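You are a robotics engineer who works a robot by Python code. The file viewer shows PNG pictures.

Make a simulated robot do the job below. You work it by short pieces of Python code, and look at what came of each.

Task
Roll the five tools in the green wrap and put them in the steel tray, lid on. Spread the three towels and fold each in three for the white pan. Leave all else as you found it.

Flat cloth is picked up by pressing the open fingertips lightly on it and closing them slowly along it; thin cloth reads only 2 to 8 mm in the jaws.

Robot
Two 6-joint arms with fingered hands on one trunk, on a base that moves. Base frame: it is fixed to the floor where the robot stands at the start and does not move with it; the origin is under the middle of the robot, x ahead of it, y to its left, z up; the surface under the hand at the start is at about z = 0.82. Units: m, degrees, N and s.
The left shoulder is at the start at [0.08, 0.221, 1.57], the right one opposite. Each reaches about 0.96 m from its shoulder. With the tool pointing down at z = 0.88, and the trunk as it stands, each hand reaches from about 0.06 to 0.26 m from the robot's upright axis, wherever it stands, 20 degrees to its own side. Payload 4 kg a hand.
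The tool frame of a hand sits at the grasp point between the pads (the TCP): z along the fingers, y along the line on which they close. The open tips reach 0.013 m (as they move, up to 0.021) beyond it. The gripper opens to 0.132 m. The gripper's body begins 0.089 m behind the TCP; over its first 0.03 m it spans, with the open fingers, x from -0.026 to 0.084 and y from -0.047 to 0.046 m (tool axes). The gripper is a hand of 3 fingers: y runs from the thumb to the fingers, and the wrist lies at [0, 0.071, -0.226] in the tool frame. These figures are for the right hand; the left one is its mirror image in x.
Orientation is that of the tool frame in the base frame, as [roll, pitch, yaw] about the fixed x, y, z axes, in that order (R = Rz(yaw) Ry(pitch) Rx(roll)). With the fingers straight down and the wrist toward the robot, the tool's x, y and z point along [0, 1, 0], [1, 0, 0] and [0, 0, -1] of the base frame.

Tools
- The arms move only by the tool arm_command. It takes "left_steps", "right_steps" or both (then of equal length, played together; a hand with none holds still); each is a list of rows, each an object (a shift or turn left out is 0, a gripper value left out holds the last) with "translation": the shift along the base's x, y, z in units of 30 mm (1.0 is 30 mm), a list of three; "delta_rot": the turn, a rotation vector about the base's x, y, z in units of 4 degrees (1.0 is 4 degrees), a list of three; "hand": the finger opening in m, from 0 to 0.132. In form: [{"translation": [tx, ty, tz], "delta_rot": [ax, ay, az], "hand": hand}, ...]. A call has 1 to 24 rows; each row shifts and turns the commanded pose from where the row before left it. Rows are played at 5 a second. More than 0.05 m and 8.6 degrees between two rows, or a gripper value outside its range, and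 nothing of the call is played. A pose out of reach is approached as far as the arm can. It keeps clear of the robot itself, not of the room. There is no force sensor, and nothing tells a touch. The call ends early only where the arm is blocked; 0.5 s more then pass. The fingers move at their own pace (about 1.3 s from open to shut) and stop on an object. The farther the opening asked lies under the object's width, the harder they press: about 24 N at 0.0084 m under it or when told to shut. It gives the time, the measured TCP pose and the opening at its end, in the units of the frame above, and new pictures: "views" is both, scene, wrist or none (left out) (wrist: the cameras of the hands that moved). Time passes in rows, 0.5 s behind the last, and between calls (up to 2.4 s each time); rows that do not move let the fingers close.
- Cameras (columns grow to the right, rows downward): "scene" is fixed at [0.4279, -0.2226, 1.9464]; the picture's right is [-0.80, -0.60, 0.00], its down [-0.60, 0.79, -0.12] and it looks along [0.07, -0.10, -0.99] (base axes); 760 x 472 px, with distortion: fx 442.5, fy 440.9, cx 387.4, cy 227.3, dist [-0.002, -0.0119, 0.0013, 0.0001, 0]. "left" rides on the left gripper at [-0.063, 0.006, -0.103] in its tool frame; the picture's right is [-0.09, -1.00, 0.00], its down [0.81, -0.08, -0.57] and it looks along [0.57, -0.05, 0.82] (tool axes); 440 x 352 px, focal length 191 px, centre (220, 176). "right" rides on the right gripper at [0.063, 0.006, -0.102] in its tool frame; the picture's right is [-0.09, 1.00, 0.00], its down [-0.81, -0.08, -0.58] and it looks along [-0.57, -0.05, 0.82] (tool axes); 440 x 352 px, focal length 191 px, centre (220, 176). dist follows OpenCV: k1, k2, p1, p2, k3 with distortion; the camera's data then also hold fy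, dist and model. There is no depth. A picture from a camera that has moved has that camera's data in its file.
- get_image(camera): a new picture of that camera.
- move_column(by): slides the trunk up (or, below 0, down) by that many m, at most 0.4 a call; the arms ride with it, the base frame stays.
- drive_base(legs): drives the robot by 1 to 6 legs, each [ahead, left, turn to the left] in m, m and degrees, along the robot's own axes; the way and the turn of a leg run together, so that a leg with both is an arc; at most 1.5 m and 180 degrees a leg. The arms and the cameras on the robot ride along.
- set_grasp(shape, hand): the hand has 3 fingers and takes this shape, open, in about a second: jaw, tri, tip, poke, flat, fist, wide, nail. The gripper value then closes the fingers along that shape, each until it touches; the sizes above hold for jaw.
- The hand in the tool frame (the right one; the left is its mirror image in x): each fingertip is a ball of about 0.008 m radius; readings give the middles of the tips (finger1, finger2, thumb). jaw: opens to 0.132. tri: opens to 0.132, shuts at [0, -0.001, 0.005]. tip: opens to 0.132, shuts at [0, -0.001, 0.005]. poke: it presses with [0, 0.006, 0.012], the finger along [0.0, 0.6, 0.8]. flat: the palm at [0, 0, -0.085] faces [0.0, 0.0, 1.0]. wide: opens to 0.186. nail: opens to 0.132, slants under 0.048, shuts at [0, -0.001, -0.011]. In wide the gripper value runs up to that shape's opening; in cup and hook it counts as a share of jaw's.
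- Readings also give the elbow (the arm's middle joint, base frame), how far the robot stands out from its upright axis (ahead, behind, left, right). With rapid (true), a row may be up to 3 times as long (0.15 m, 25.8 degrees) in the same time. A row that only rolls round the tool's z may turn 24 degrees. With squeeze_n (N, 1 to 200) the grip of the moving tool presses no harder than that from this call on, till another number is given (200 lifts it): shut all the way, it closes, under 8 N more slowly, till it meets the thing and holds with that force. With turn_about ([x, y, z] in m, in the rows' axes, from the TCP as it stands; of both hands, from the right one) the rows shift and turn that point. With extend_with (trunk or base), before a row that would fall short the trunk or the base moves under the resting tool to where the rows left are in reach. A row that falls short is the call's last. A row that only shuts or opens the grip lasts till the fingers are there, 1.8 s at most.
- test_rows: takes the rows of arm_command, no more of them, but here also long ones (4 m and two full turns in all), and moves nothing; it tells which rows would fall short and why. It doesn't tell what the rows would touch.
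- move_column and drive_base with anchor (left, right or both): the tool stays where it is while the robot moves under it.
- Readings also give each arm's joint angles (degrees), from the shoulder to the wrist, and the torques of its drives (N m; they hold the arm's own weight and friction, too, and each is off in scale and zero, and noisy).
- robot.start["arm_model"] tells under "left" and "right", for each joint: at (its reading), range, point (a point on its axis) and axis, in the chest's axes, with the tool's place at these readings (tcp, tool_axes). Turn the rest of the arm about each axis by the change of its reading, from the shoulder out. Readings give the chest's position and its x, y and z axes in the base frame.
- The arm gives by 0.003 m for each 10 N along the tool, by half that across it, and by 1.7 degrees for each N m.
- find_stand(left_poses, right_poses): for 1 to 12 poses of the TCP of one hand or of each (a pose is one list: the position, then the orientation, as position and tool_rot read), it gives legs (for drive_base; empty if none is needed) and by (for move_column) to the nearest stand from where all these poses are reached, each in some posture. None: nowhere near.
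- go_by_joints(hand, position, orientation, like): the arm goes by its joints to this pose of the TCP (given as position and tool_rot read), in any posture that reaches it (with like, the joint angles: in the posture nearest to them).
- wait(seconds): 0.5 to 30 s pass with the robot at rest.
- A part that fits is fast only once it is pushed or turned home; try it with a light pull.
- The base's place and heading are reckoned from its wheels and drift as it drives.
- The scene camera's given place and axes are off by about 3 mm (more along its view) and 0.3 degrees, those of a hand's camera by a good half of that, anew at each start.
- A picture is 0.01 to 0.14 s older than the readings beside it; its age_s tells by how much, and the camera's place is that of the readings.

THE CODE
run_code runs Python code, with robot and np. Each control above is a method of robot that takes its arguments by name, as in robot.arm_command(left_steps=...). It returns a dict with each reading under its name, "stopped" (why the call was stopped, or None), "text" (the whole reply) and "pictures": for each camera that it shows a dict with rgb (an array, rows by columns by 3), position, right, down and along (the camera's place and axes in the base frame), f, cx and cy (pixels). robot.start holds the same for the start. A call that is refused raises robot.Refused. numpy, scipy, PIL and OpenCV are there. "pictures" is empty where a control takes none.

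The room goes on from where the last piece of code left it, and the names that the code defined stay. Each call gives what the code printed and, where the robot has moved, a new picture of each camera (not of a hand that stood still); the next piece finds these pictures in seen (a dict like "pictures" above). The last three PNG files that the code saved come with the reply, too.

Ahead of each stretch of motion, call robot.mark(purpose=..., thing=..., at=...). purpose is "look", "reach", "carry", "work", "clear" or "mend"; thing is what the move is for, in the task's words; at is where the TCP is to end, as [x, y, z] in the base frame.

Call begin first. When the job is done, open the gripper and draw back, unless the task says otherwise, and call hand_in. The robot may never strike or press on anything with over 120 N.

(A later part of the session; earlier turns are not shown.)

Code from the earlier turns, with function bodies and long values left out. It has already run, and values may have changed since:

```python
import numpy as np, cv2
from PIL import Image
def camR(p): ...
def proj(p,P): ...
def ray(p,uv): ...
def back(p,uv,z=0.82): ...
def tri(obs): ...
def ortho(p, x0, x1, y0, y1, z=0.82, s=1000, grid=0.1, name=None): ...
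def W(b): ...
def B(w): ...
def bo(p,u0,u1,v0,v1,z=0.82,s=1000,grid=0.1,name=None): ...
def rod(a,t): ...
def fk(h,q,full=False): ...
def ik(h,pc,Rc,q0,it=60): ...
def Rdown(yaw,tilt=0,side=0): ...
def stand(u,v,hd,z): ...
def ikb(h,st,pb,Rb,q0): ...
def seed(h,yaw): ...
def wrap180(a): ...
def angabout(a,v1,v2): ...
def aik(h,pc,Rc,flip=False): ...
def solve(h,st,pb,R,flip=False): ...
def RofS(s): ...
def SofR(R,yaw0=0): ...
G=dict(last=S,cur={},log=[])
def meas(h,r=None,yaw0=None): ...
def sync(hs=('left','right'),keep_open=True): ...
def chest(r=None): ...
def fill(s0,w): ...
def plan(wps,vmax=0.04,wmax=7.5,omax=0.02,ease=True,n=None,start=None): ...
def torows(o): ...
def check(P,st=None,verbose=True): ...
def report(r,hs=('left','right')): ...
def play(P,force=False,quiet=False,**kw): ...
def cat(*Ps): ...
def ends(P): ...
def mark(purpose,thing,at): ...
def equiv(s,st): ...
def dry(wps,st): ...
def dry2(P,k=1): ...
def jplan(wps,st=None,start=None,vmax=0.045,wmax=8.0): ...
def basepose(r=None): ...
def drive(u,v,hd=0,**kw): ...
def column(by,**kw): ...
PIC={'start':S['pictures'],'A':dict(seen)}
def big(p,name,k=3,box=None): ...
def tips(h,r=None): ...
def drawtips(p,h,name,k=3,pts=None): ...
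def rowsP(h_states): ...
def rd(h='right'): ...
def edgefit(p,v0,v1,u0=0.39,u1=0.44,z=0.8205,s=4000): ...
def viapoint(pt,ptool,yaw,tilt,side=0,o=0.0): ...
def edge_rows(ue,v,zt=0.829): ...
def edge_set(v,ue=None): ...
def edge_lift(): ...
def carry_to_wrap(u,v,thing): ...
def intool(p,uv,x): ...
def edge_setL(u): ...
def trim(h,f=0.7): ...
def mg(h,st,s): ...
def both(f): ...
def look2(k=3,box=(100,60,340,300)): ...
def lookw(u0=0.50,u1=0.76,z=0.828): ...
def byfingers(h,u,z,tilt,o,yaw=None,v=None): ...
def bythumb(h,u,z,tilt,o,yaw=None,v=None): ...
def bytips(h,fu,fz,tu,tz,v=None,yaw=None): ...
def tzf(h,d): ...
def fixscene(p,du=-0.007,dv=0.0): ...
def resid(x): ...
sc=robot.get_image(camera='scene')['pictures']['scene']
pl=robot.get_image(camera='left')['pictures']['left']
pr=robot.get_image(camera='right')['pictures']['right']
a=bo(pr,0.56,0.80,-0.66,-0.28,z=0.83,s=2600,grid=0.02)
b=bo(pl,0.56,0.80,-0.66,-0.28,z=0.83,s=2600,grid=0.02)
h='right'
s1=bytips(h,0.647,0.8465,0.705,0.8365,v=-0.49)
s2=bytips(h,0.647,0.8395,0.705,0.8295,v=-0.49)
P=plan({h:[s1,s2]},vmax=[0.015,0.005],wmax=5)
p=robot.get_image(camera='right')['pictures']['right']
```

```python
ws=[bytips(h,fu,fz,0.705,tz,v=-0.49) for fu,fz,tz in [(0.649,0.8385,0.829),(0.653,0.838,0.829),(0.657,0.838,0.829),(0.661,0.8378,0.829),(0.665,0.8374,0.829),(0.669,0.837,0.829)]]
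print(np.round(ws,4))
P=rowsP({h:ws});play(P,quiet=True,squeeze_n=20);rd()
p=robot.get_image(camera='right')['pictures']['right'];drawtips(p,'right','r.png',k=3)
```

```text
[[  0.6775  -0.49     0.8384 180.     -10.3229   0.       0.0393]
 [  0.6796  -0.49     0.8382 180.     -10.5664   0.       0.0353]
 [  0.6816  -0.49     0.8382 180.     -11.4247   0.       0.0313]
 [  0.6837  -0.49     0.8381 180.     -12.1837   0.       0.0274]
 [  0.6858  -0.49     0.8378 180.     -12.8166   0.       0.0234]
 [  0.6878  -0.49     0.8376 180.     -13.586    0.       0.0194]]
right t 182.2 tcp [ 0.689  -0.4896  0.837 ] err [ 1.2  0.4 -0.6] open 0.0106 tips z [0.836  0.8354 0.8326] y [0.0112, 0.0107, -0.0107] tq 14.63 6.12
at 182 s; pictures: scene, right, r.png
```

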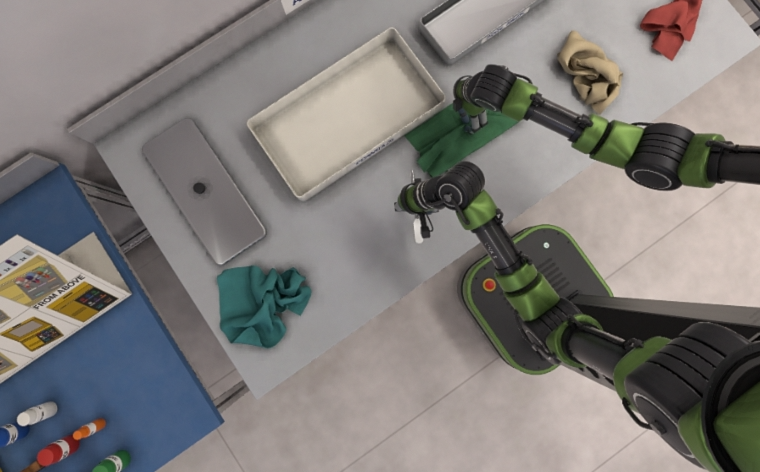

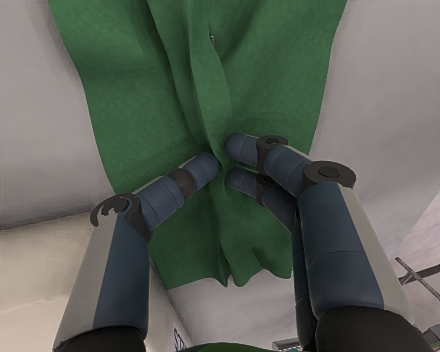

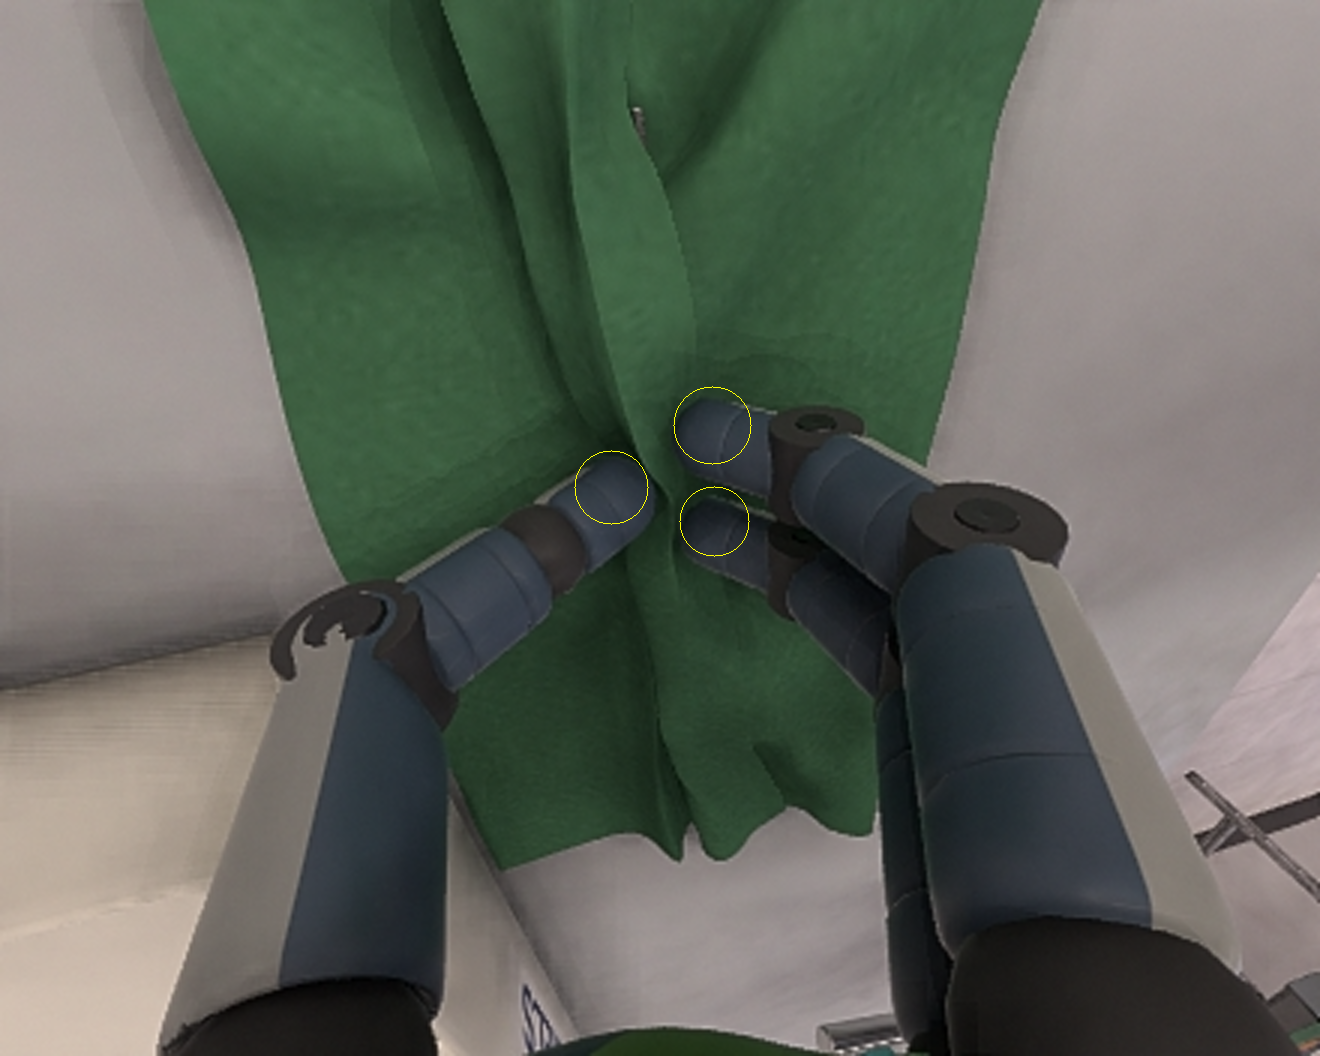

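```python
P=rowsP({h:[dict(o=0.0),dict(dz=0.004),dict(dz=0.008,du=-0.002,tilt=-11),dict(dz=0.01,du=-0.004,tilt=-8),dict(dz=0.006,du=-0.003,tilt=-6)]});play(P,quiet=True,squeeze_n=20);rd()
p=robot.get_image(camera='right')['pictures']['right'];drawtips(p,'right','r.png',k=3)
big(robot.get_image(camera='left')['pictures']['left'],'l.png',5,(0,170,220,330))
```

```text
right t 184.0 tcp [ 0.6793 -0.4881  0.8661] err [0.5 1.9 0.5] open 0.0073 tips z [0.8638 0.863  0.8664] y [0.0062, 0.0057, -0.0041] tq 12.63 7.64
at 184 s; pictures: scene, right, r.png, l.png
```

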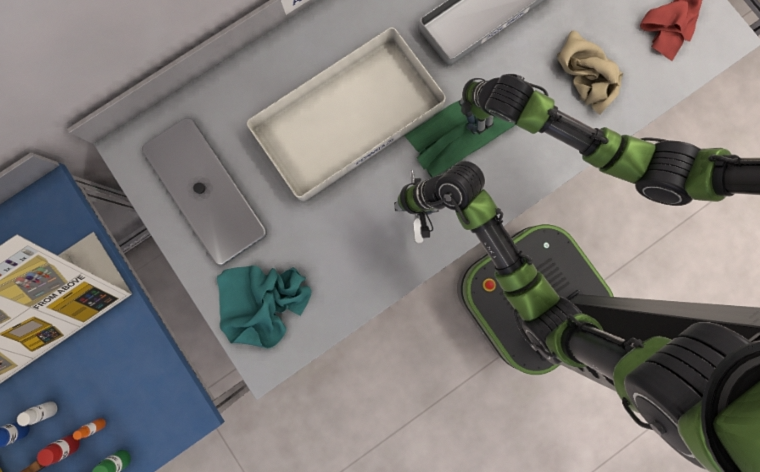

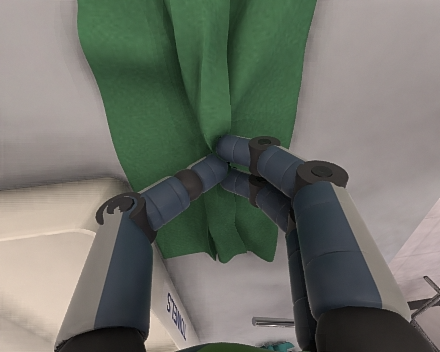

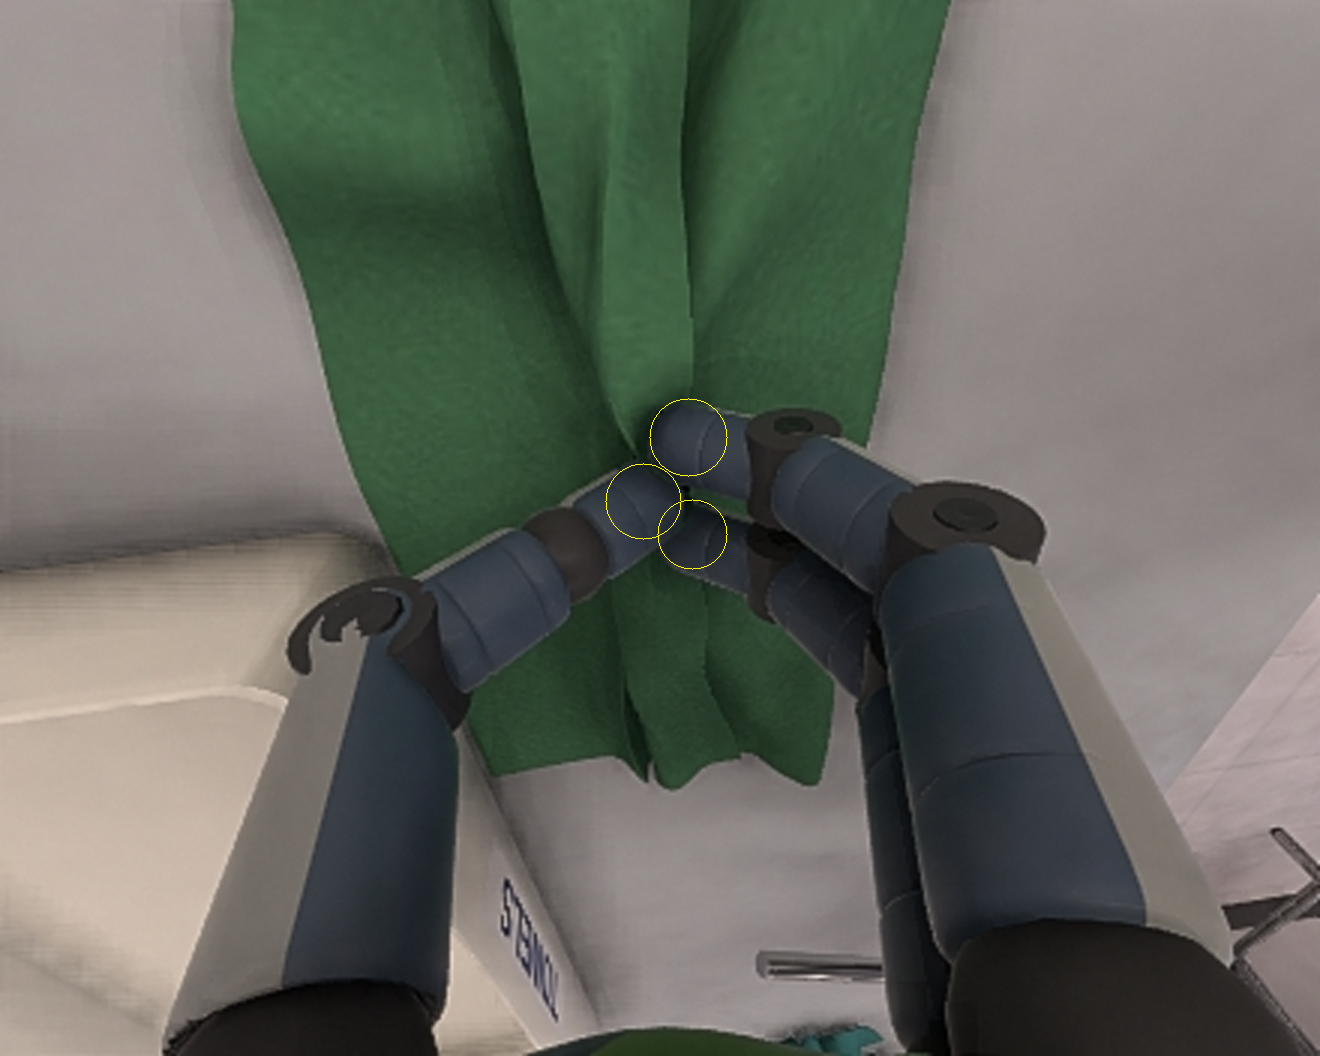

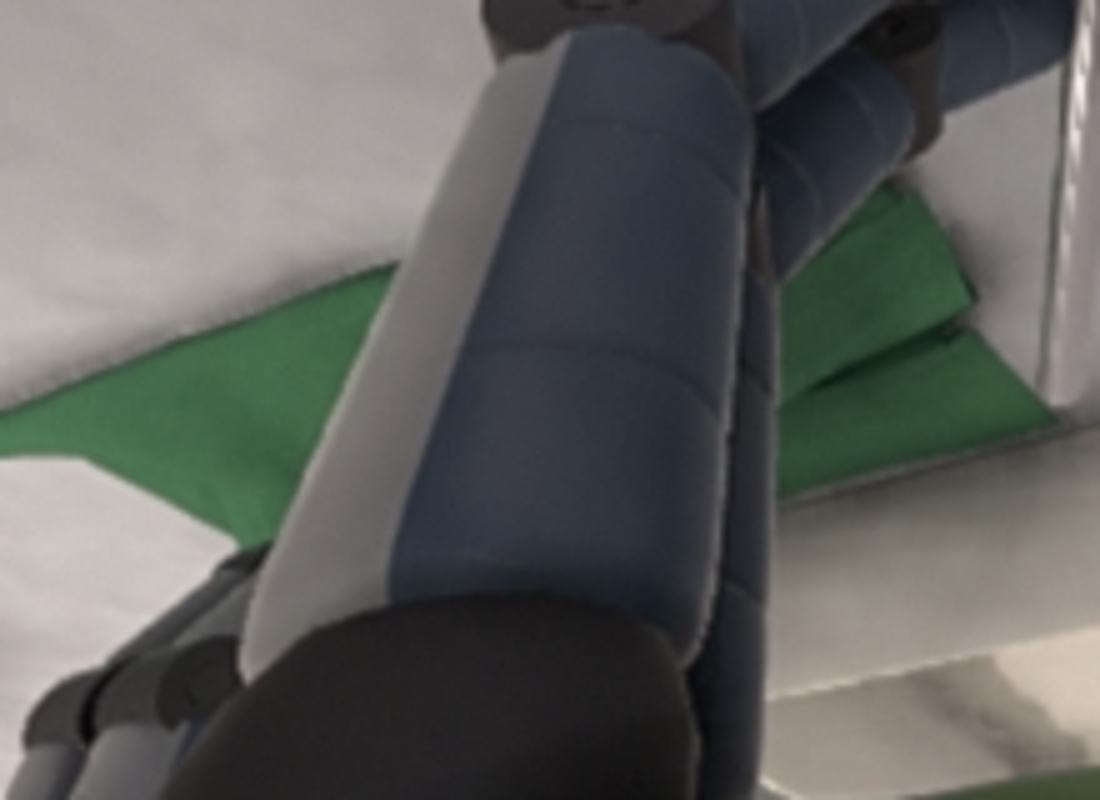

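```python
P=plan({h:[dict(u=0.668,z=0.893,tilt=2),dict(u=0.658,z=0.91,tilt=8)]},vmax=0.012);play(P,quiet=True);rd()
p=robot.get_image(camera='right')['pictures']['right'];drawtips(p,'right','r.png',k=3)
sc=robot.get_image(camera='scene')['pictures']['scene']
Image.fromarray(bo(fixscene(sc),0.55,0.80,-0.68,-0.26,z=0.825,s=2600,grid=0.02)).save('s2.png')
big(robot.get_image(camera='left')['pictures']['left'],'l.png',5,(0,170,220,330))
```

```text
right t 185.8 tcp [ 0.6587 -0.4887  0.9094] err [ 0.7  1.3 -0.6] open 0.0076 tips z [0.9056 0.9049 0.9107] y [0.0062, 0.0057, -0.0041] tq 10.49 8.32
at 186 s; pictures: scene, right, r.png, s2.png, l.png
```

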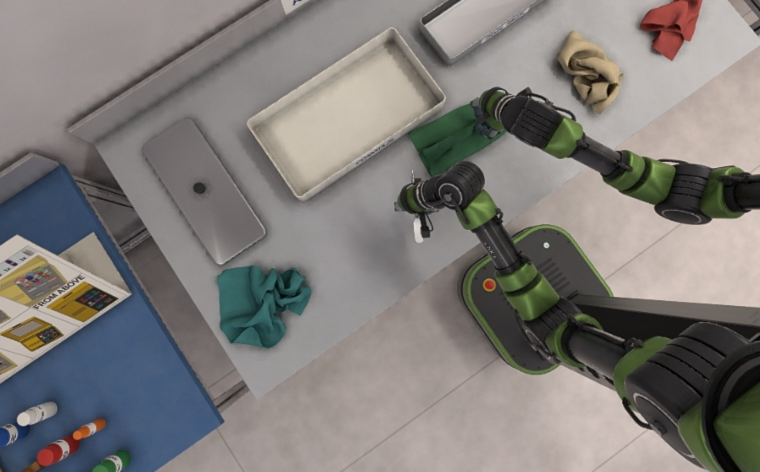

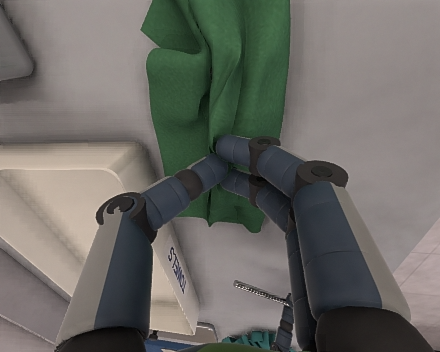

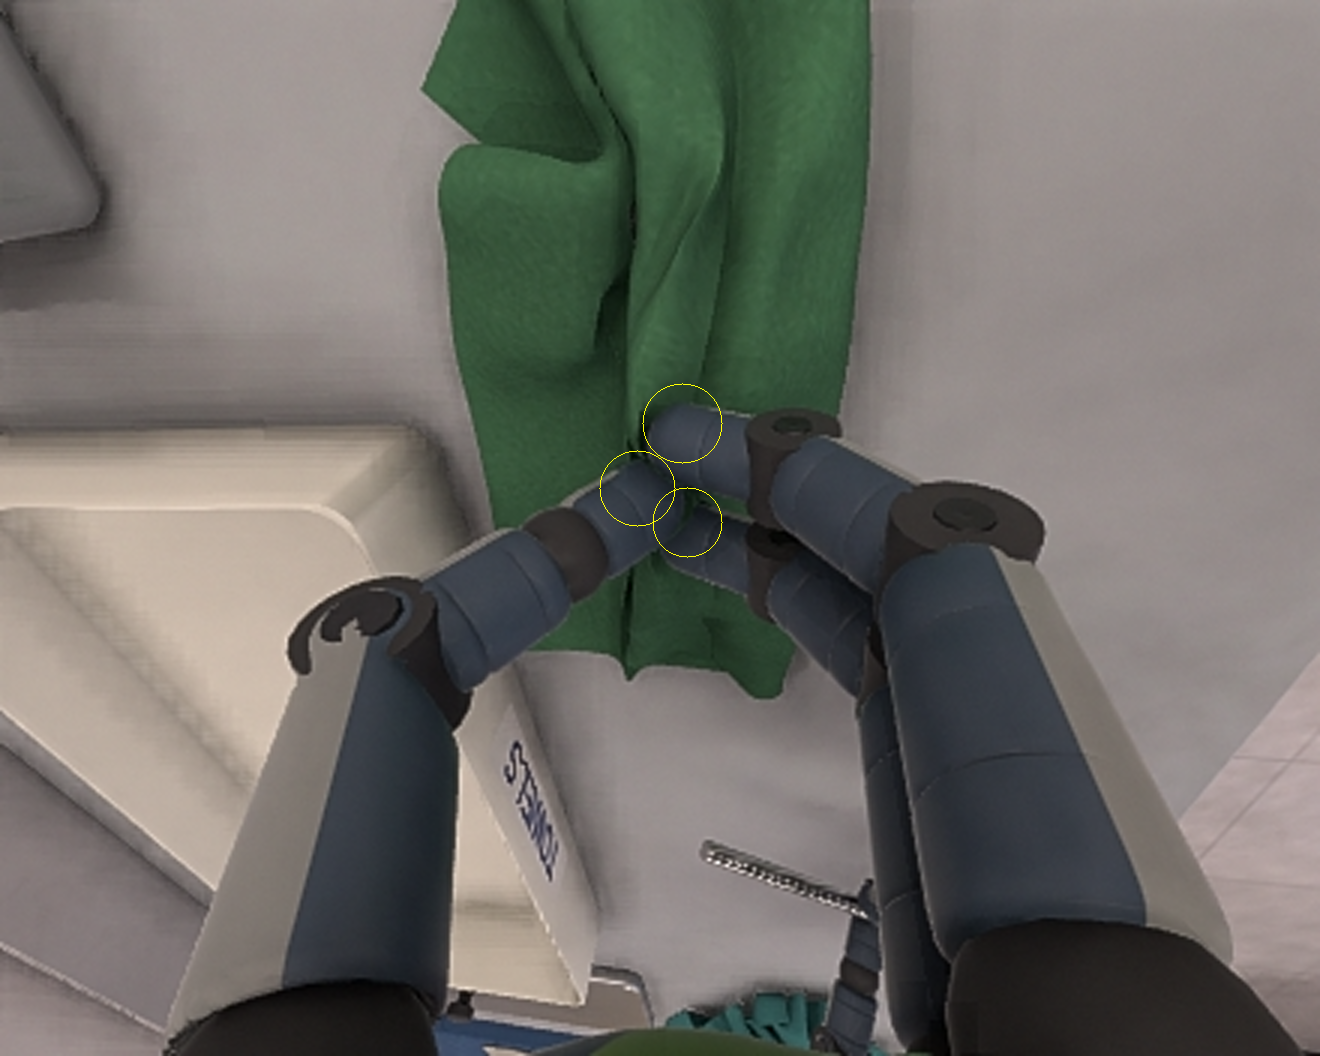

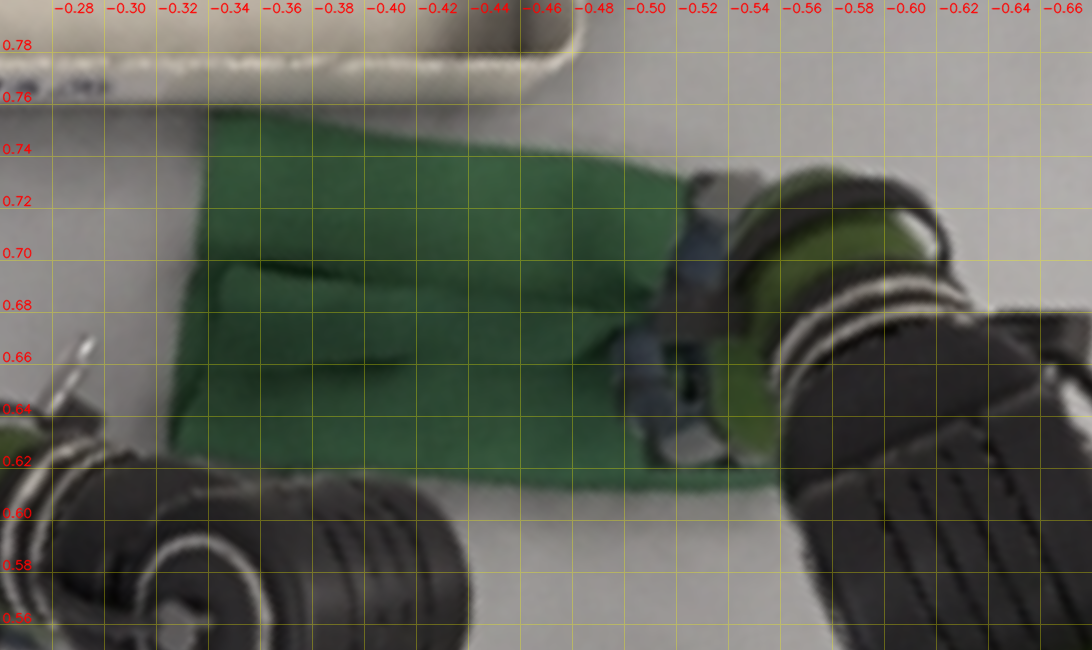

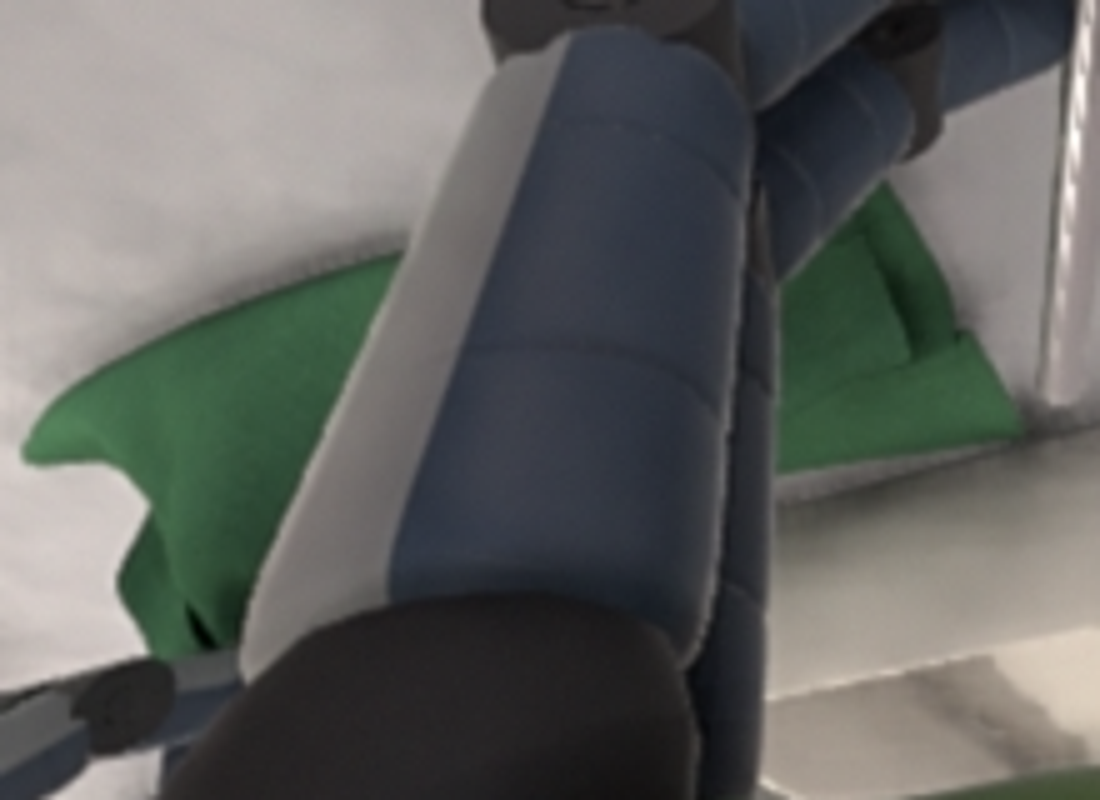

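```python
def avgpic(cam,n=6):
    ps=[robot.get_image(camera=cam)['pictures'][cam] for _ in range(n)]
    q=dict(ps[-1]); q['rgb']=np.mean([x['rgb'].astype(float) for x in ps],0).round().astype(np.uint8); return q
def enh(p,name,k,box,gain=1.0,gamma=0.7):
    a=(np.clip((p['rgb']/255.)**gamma*gain,0,1)*255).astype(np.uint8)
    im=Image.fromarray(a).crop(box); im.resize((int(im.width*k),int(im.height*k)),Image.LANCZOS).save(name)
pr=avgpic('right');pl=avgpic('left')
enh(pr,'r.png',7,(130,0,310,160),1.3)
enh(pl,'l.png',6,(0,190,220,320),1.3)
print(G['last']['time_s'])
```

```text
185.8
at 186 s; pictures: r.png, l.png
```

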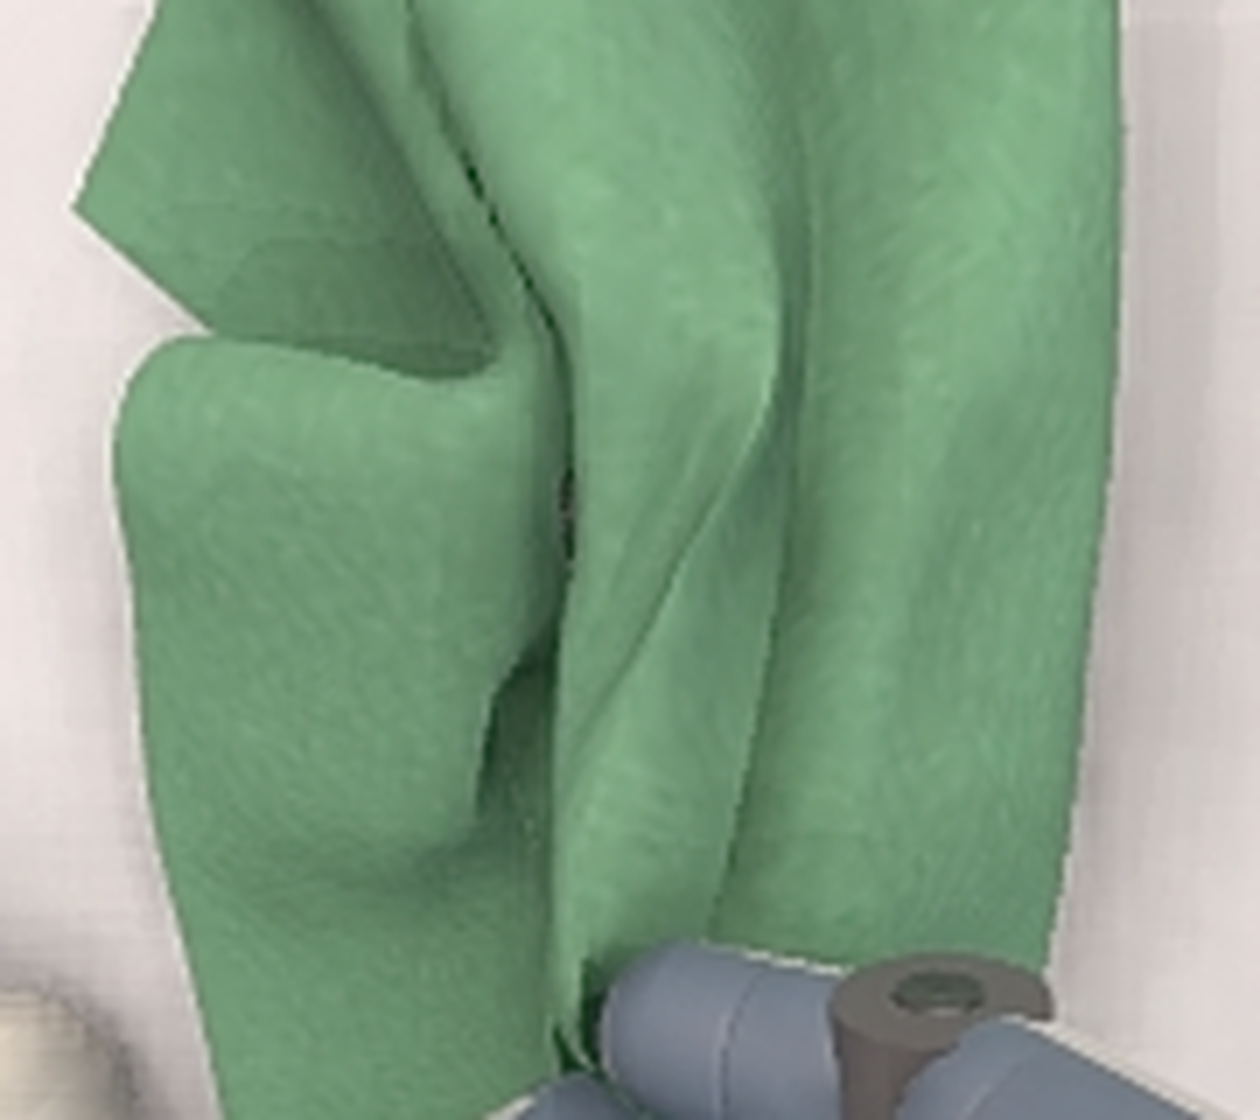

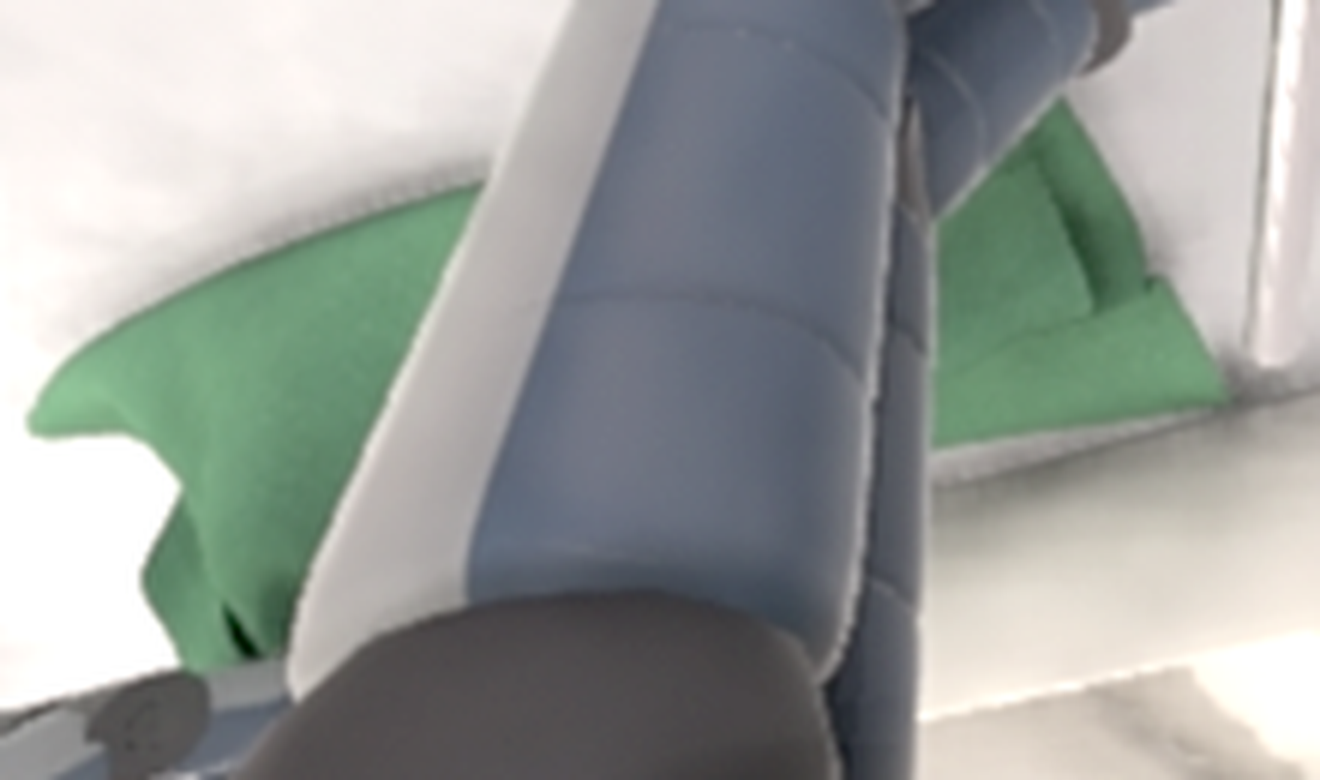

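```python
P=plan({h:[dict(u=0.61,z=0.903,tilt=-12)]},vmax=0.012,wmax=5);play(P);rd()
pr=avgpic('right');enh(pr,'r.png',4.5,(90,0,330,260),1.2)
sc=robot.get_image(camera='scene')['pictures']['scene']
Image.fromarray(bo(fixscene(sc),0.52,0.80,-0.68,-0.26,z=0.825,s=2600,grid=0.02)).save('s2.png')
enh(avgpic('left'),'l.png',5,(0,170,220,330),1.1)
```

```text
right rows 6 margin 22 at 6 max joint step 4 end q [-32, 19, 86, -14, -80, -150]
right [0.6112, -0.4885, 0.9028] [179.9, -12.0, 0.1] open 0.0076 err mm [1.2, 1.5, -0.2] [-0.1, 0.0, 0.1]
t 187.6 chest [0.089, -0.524, 1.431] stopped: None
right t 187.6 tcp [ 0.6112 -0.4885  0.9028] err [ 1.2  1.5 -0.2] open 0.0076 tips z [0.9013 0.9002 0.9026] y [0.0062, 0.0057, -0.0041] tq 12.24 7.07
at 188 s; pictures: scene, right, r.png, s2.png, l.png
```

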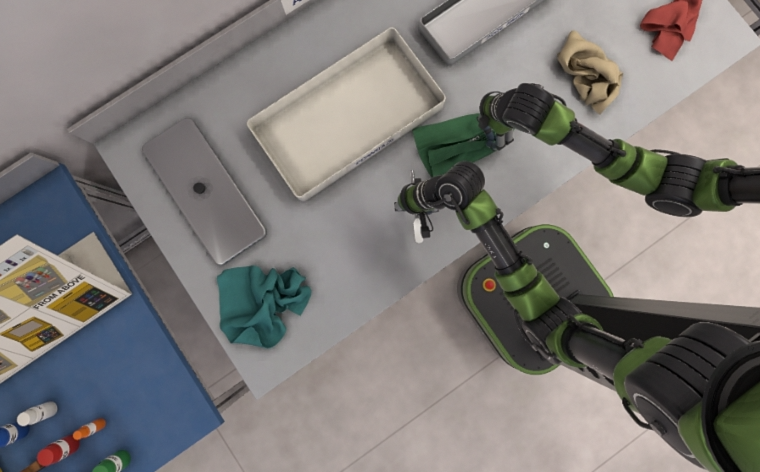

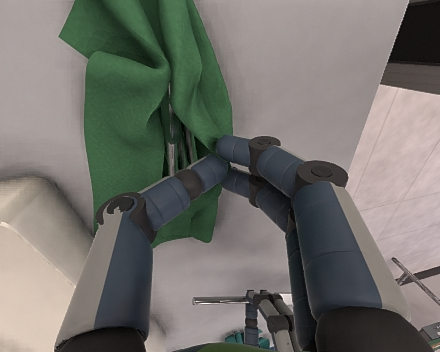

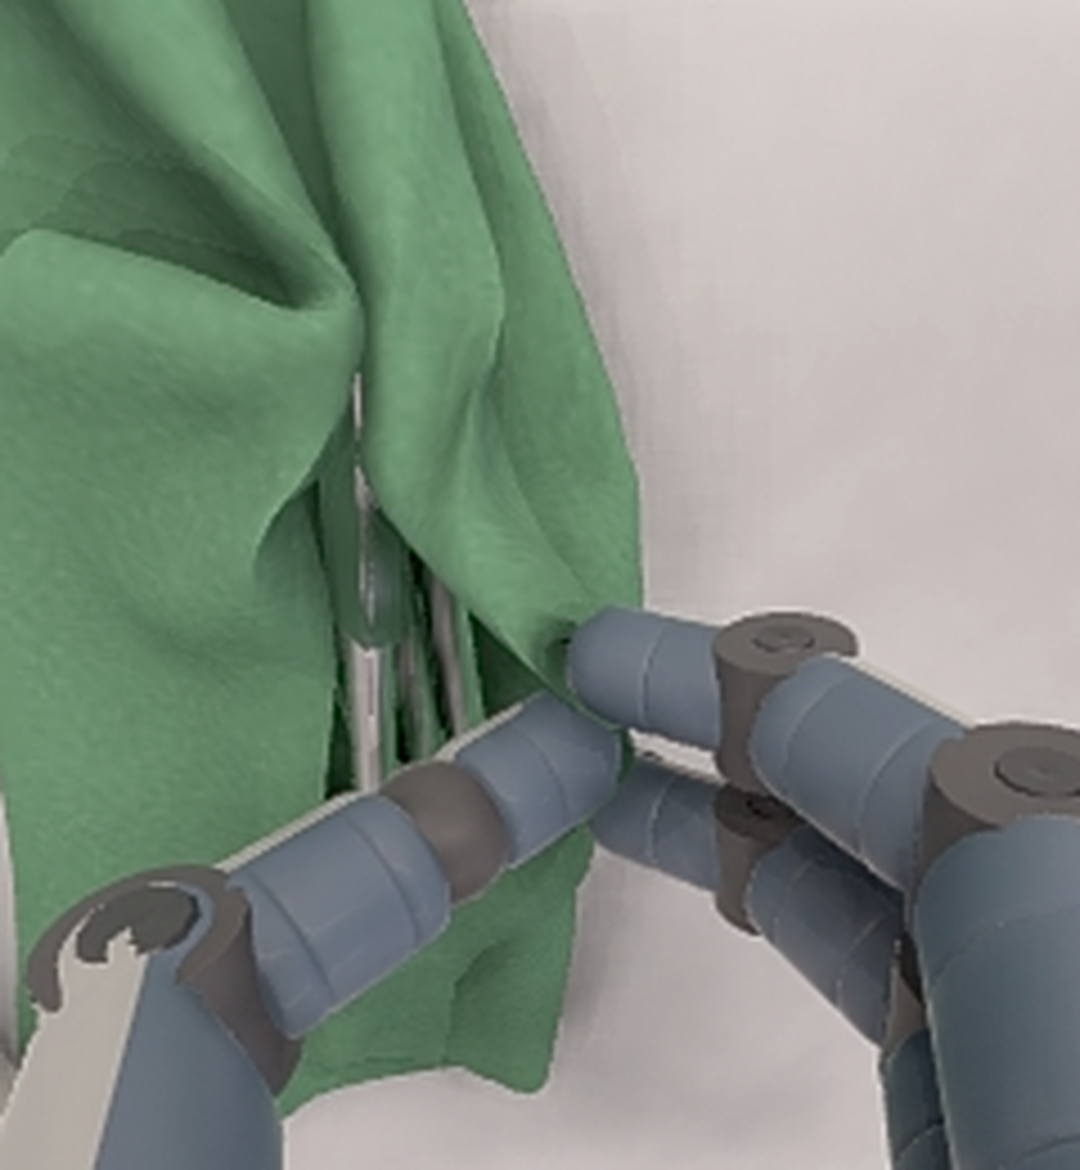

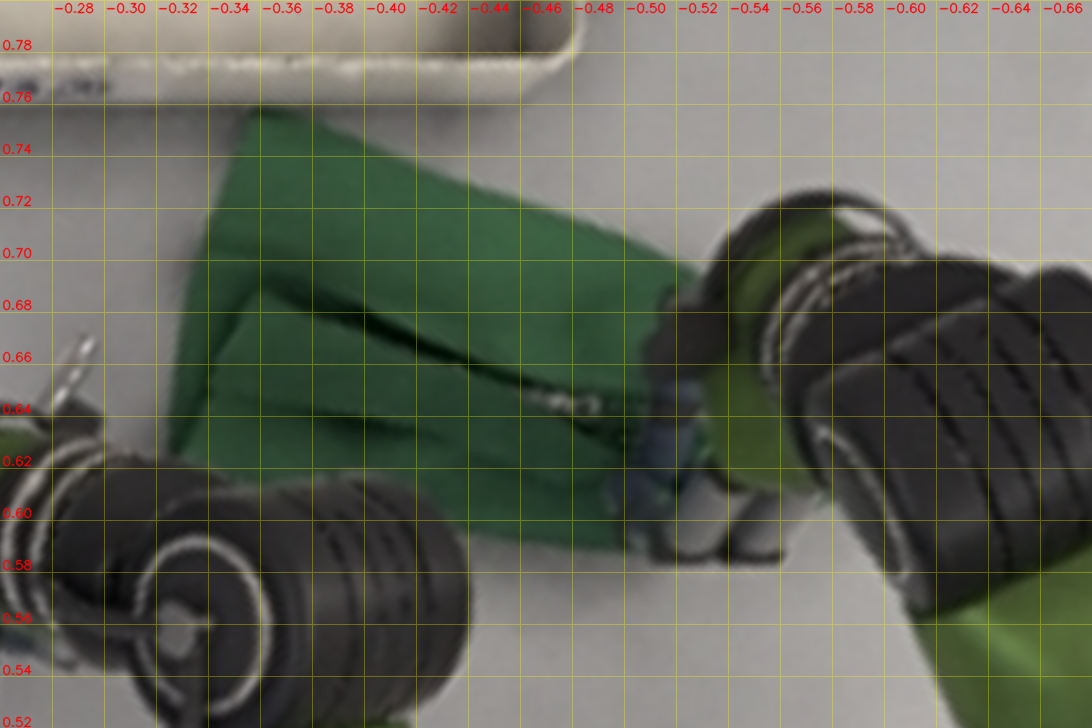

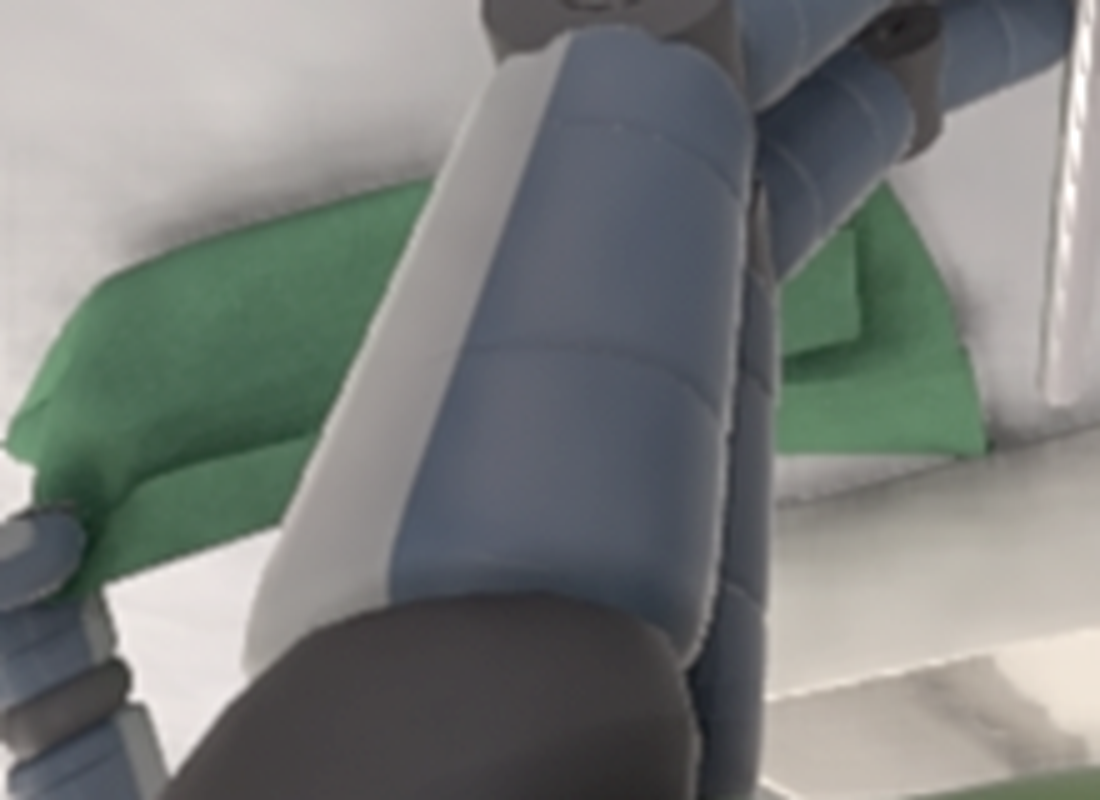

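```python
o=B(pr['position']);d=B(ray(pr,(169,71))[0])
for z in (0.84,0.85,0.86,0.87,0.88):
    x=o+d*(z-o[2])/d[2];print(z,np.round(x,3),round(np.linalg.norm(x-tips('right').mean(0)),3))
print('junction',B(back(pr,(172,143),0.845)))
print('hem',[np.round(B(back(pr,q,0.823)),3) for q in [(58,37),(85,80),(86,130),(93,190),(94,235)]])
st=chest()
for t in (30,45,55):print(t,mg('right',st,[0.575,-0.50,0.85,180,t,0]),mg('right',st,[0.52,-0.52,0.85,180,t,0]))
for y in (-180,-185,-190,-195,-200):print(y,[mg('left',st,[0.67,-0.48,0.841,y,t,0]) for t in (0,10,17)])
```

```text
0.84 [ 0.63  -0.536  0.84 ] 0.08
0.85 [ 0.63  -0.536  0.85 ] 0.073
0.86 [ 0.629 -0.537  0.86 ] 0.067
0.87 [ 0.629 -0.538  0.87 ] 0.062
0.88 [ 0.629 -0.539  0.88 ] 0.059
junction [ 0.64048632 -0.48237822  0.845     ]
hem [array([ 0.699, -0.562,  0.823]), array([ 0.694, -0.535,  0.823]), array([ 0.711, -0.498,  0.823]), array([ 0.732, -0.437,  0.823]), array([ 0.759, -0.374,  0.823])]
30 52 45
45 56 50
55 54 47
-180 [18, 25, 31]
-185 [12, 17, 23]
-190 [5, 9, 13]
-195 [-2, 0, 2]
-200 [-7, -7, -7]
at 188 s; pictures: none, as the robot has not moved
```

```python
mark('mend','green wrap',[0.566,-0.505,0.851])
P=plan({h:[dict(u=0.592,v=-0.495,z=0.882,tilt=12),dict(u=0.566,v=-0.505,z=0.851,tilt=42)]},vmax=0.012,wmax=6.5);play(P);rd()
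pr=avgpic('right');enh(pr,'r.png',3.5,(30,0,330,300),1.2)
sc=robot.get_image(camera='scene')['pictures']['scene']
Image.fromarray(np.vstack([bo(fixscene(sc),0.52,0.80,-0.68,-0.26,z=0.825,s=2200,grid=0.02),bo(pr,0.52,0.80,-0.68,-0.26,z=0.825,s=2200,grid=0.02)])).save('s2.png')
enh(avgpic('left'),'l.png',5,(0,150,220,330),1.1)
```

```text
right rows 10 margin 22 at 0 max joint step 12 end q [-51, -9, 91, -86, -50, -87]
right [0.5665, -0.5028, 0.8518] [180.2, 42.2, 0.0] open 0.0071 err mm [0.5, 2.2, 0.8] [0.2, 0.2, 0.0]
t 190.6 chest [0.087, -0.523, 1.431] stopped: None
right t 190.6 tcp [ 0.5665 -0.5028  0.8518] err [0.5 2.2 0.8] open 0.0071 tips z [0.8455 0.8452 0.8551] y [0.0062, 0.0057, -0.0041] tq 4.86 7.47
at 191 s; pictures: scene, right, r.png, s2.png, l.png
```

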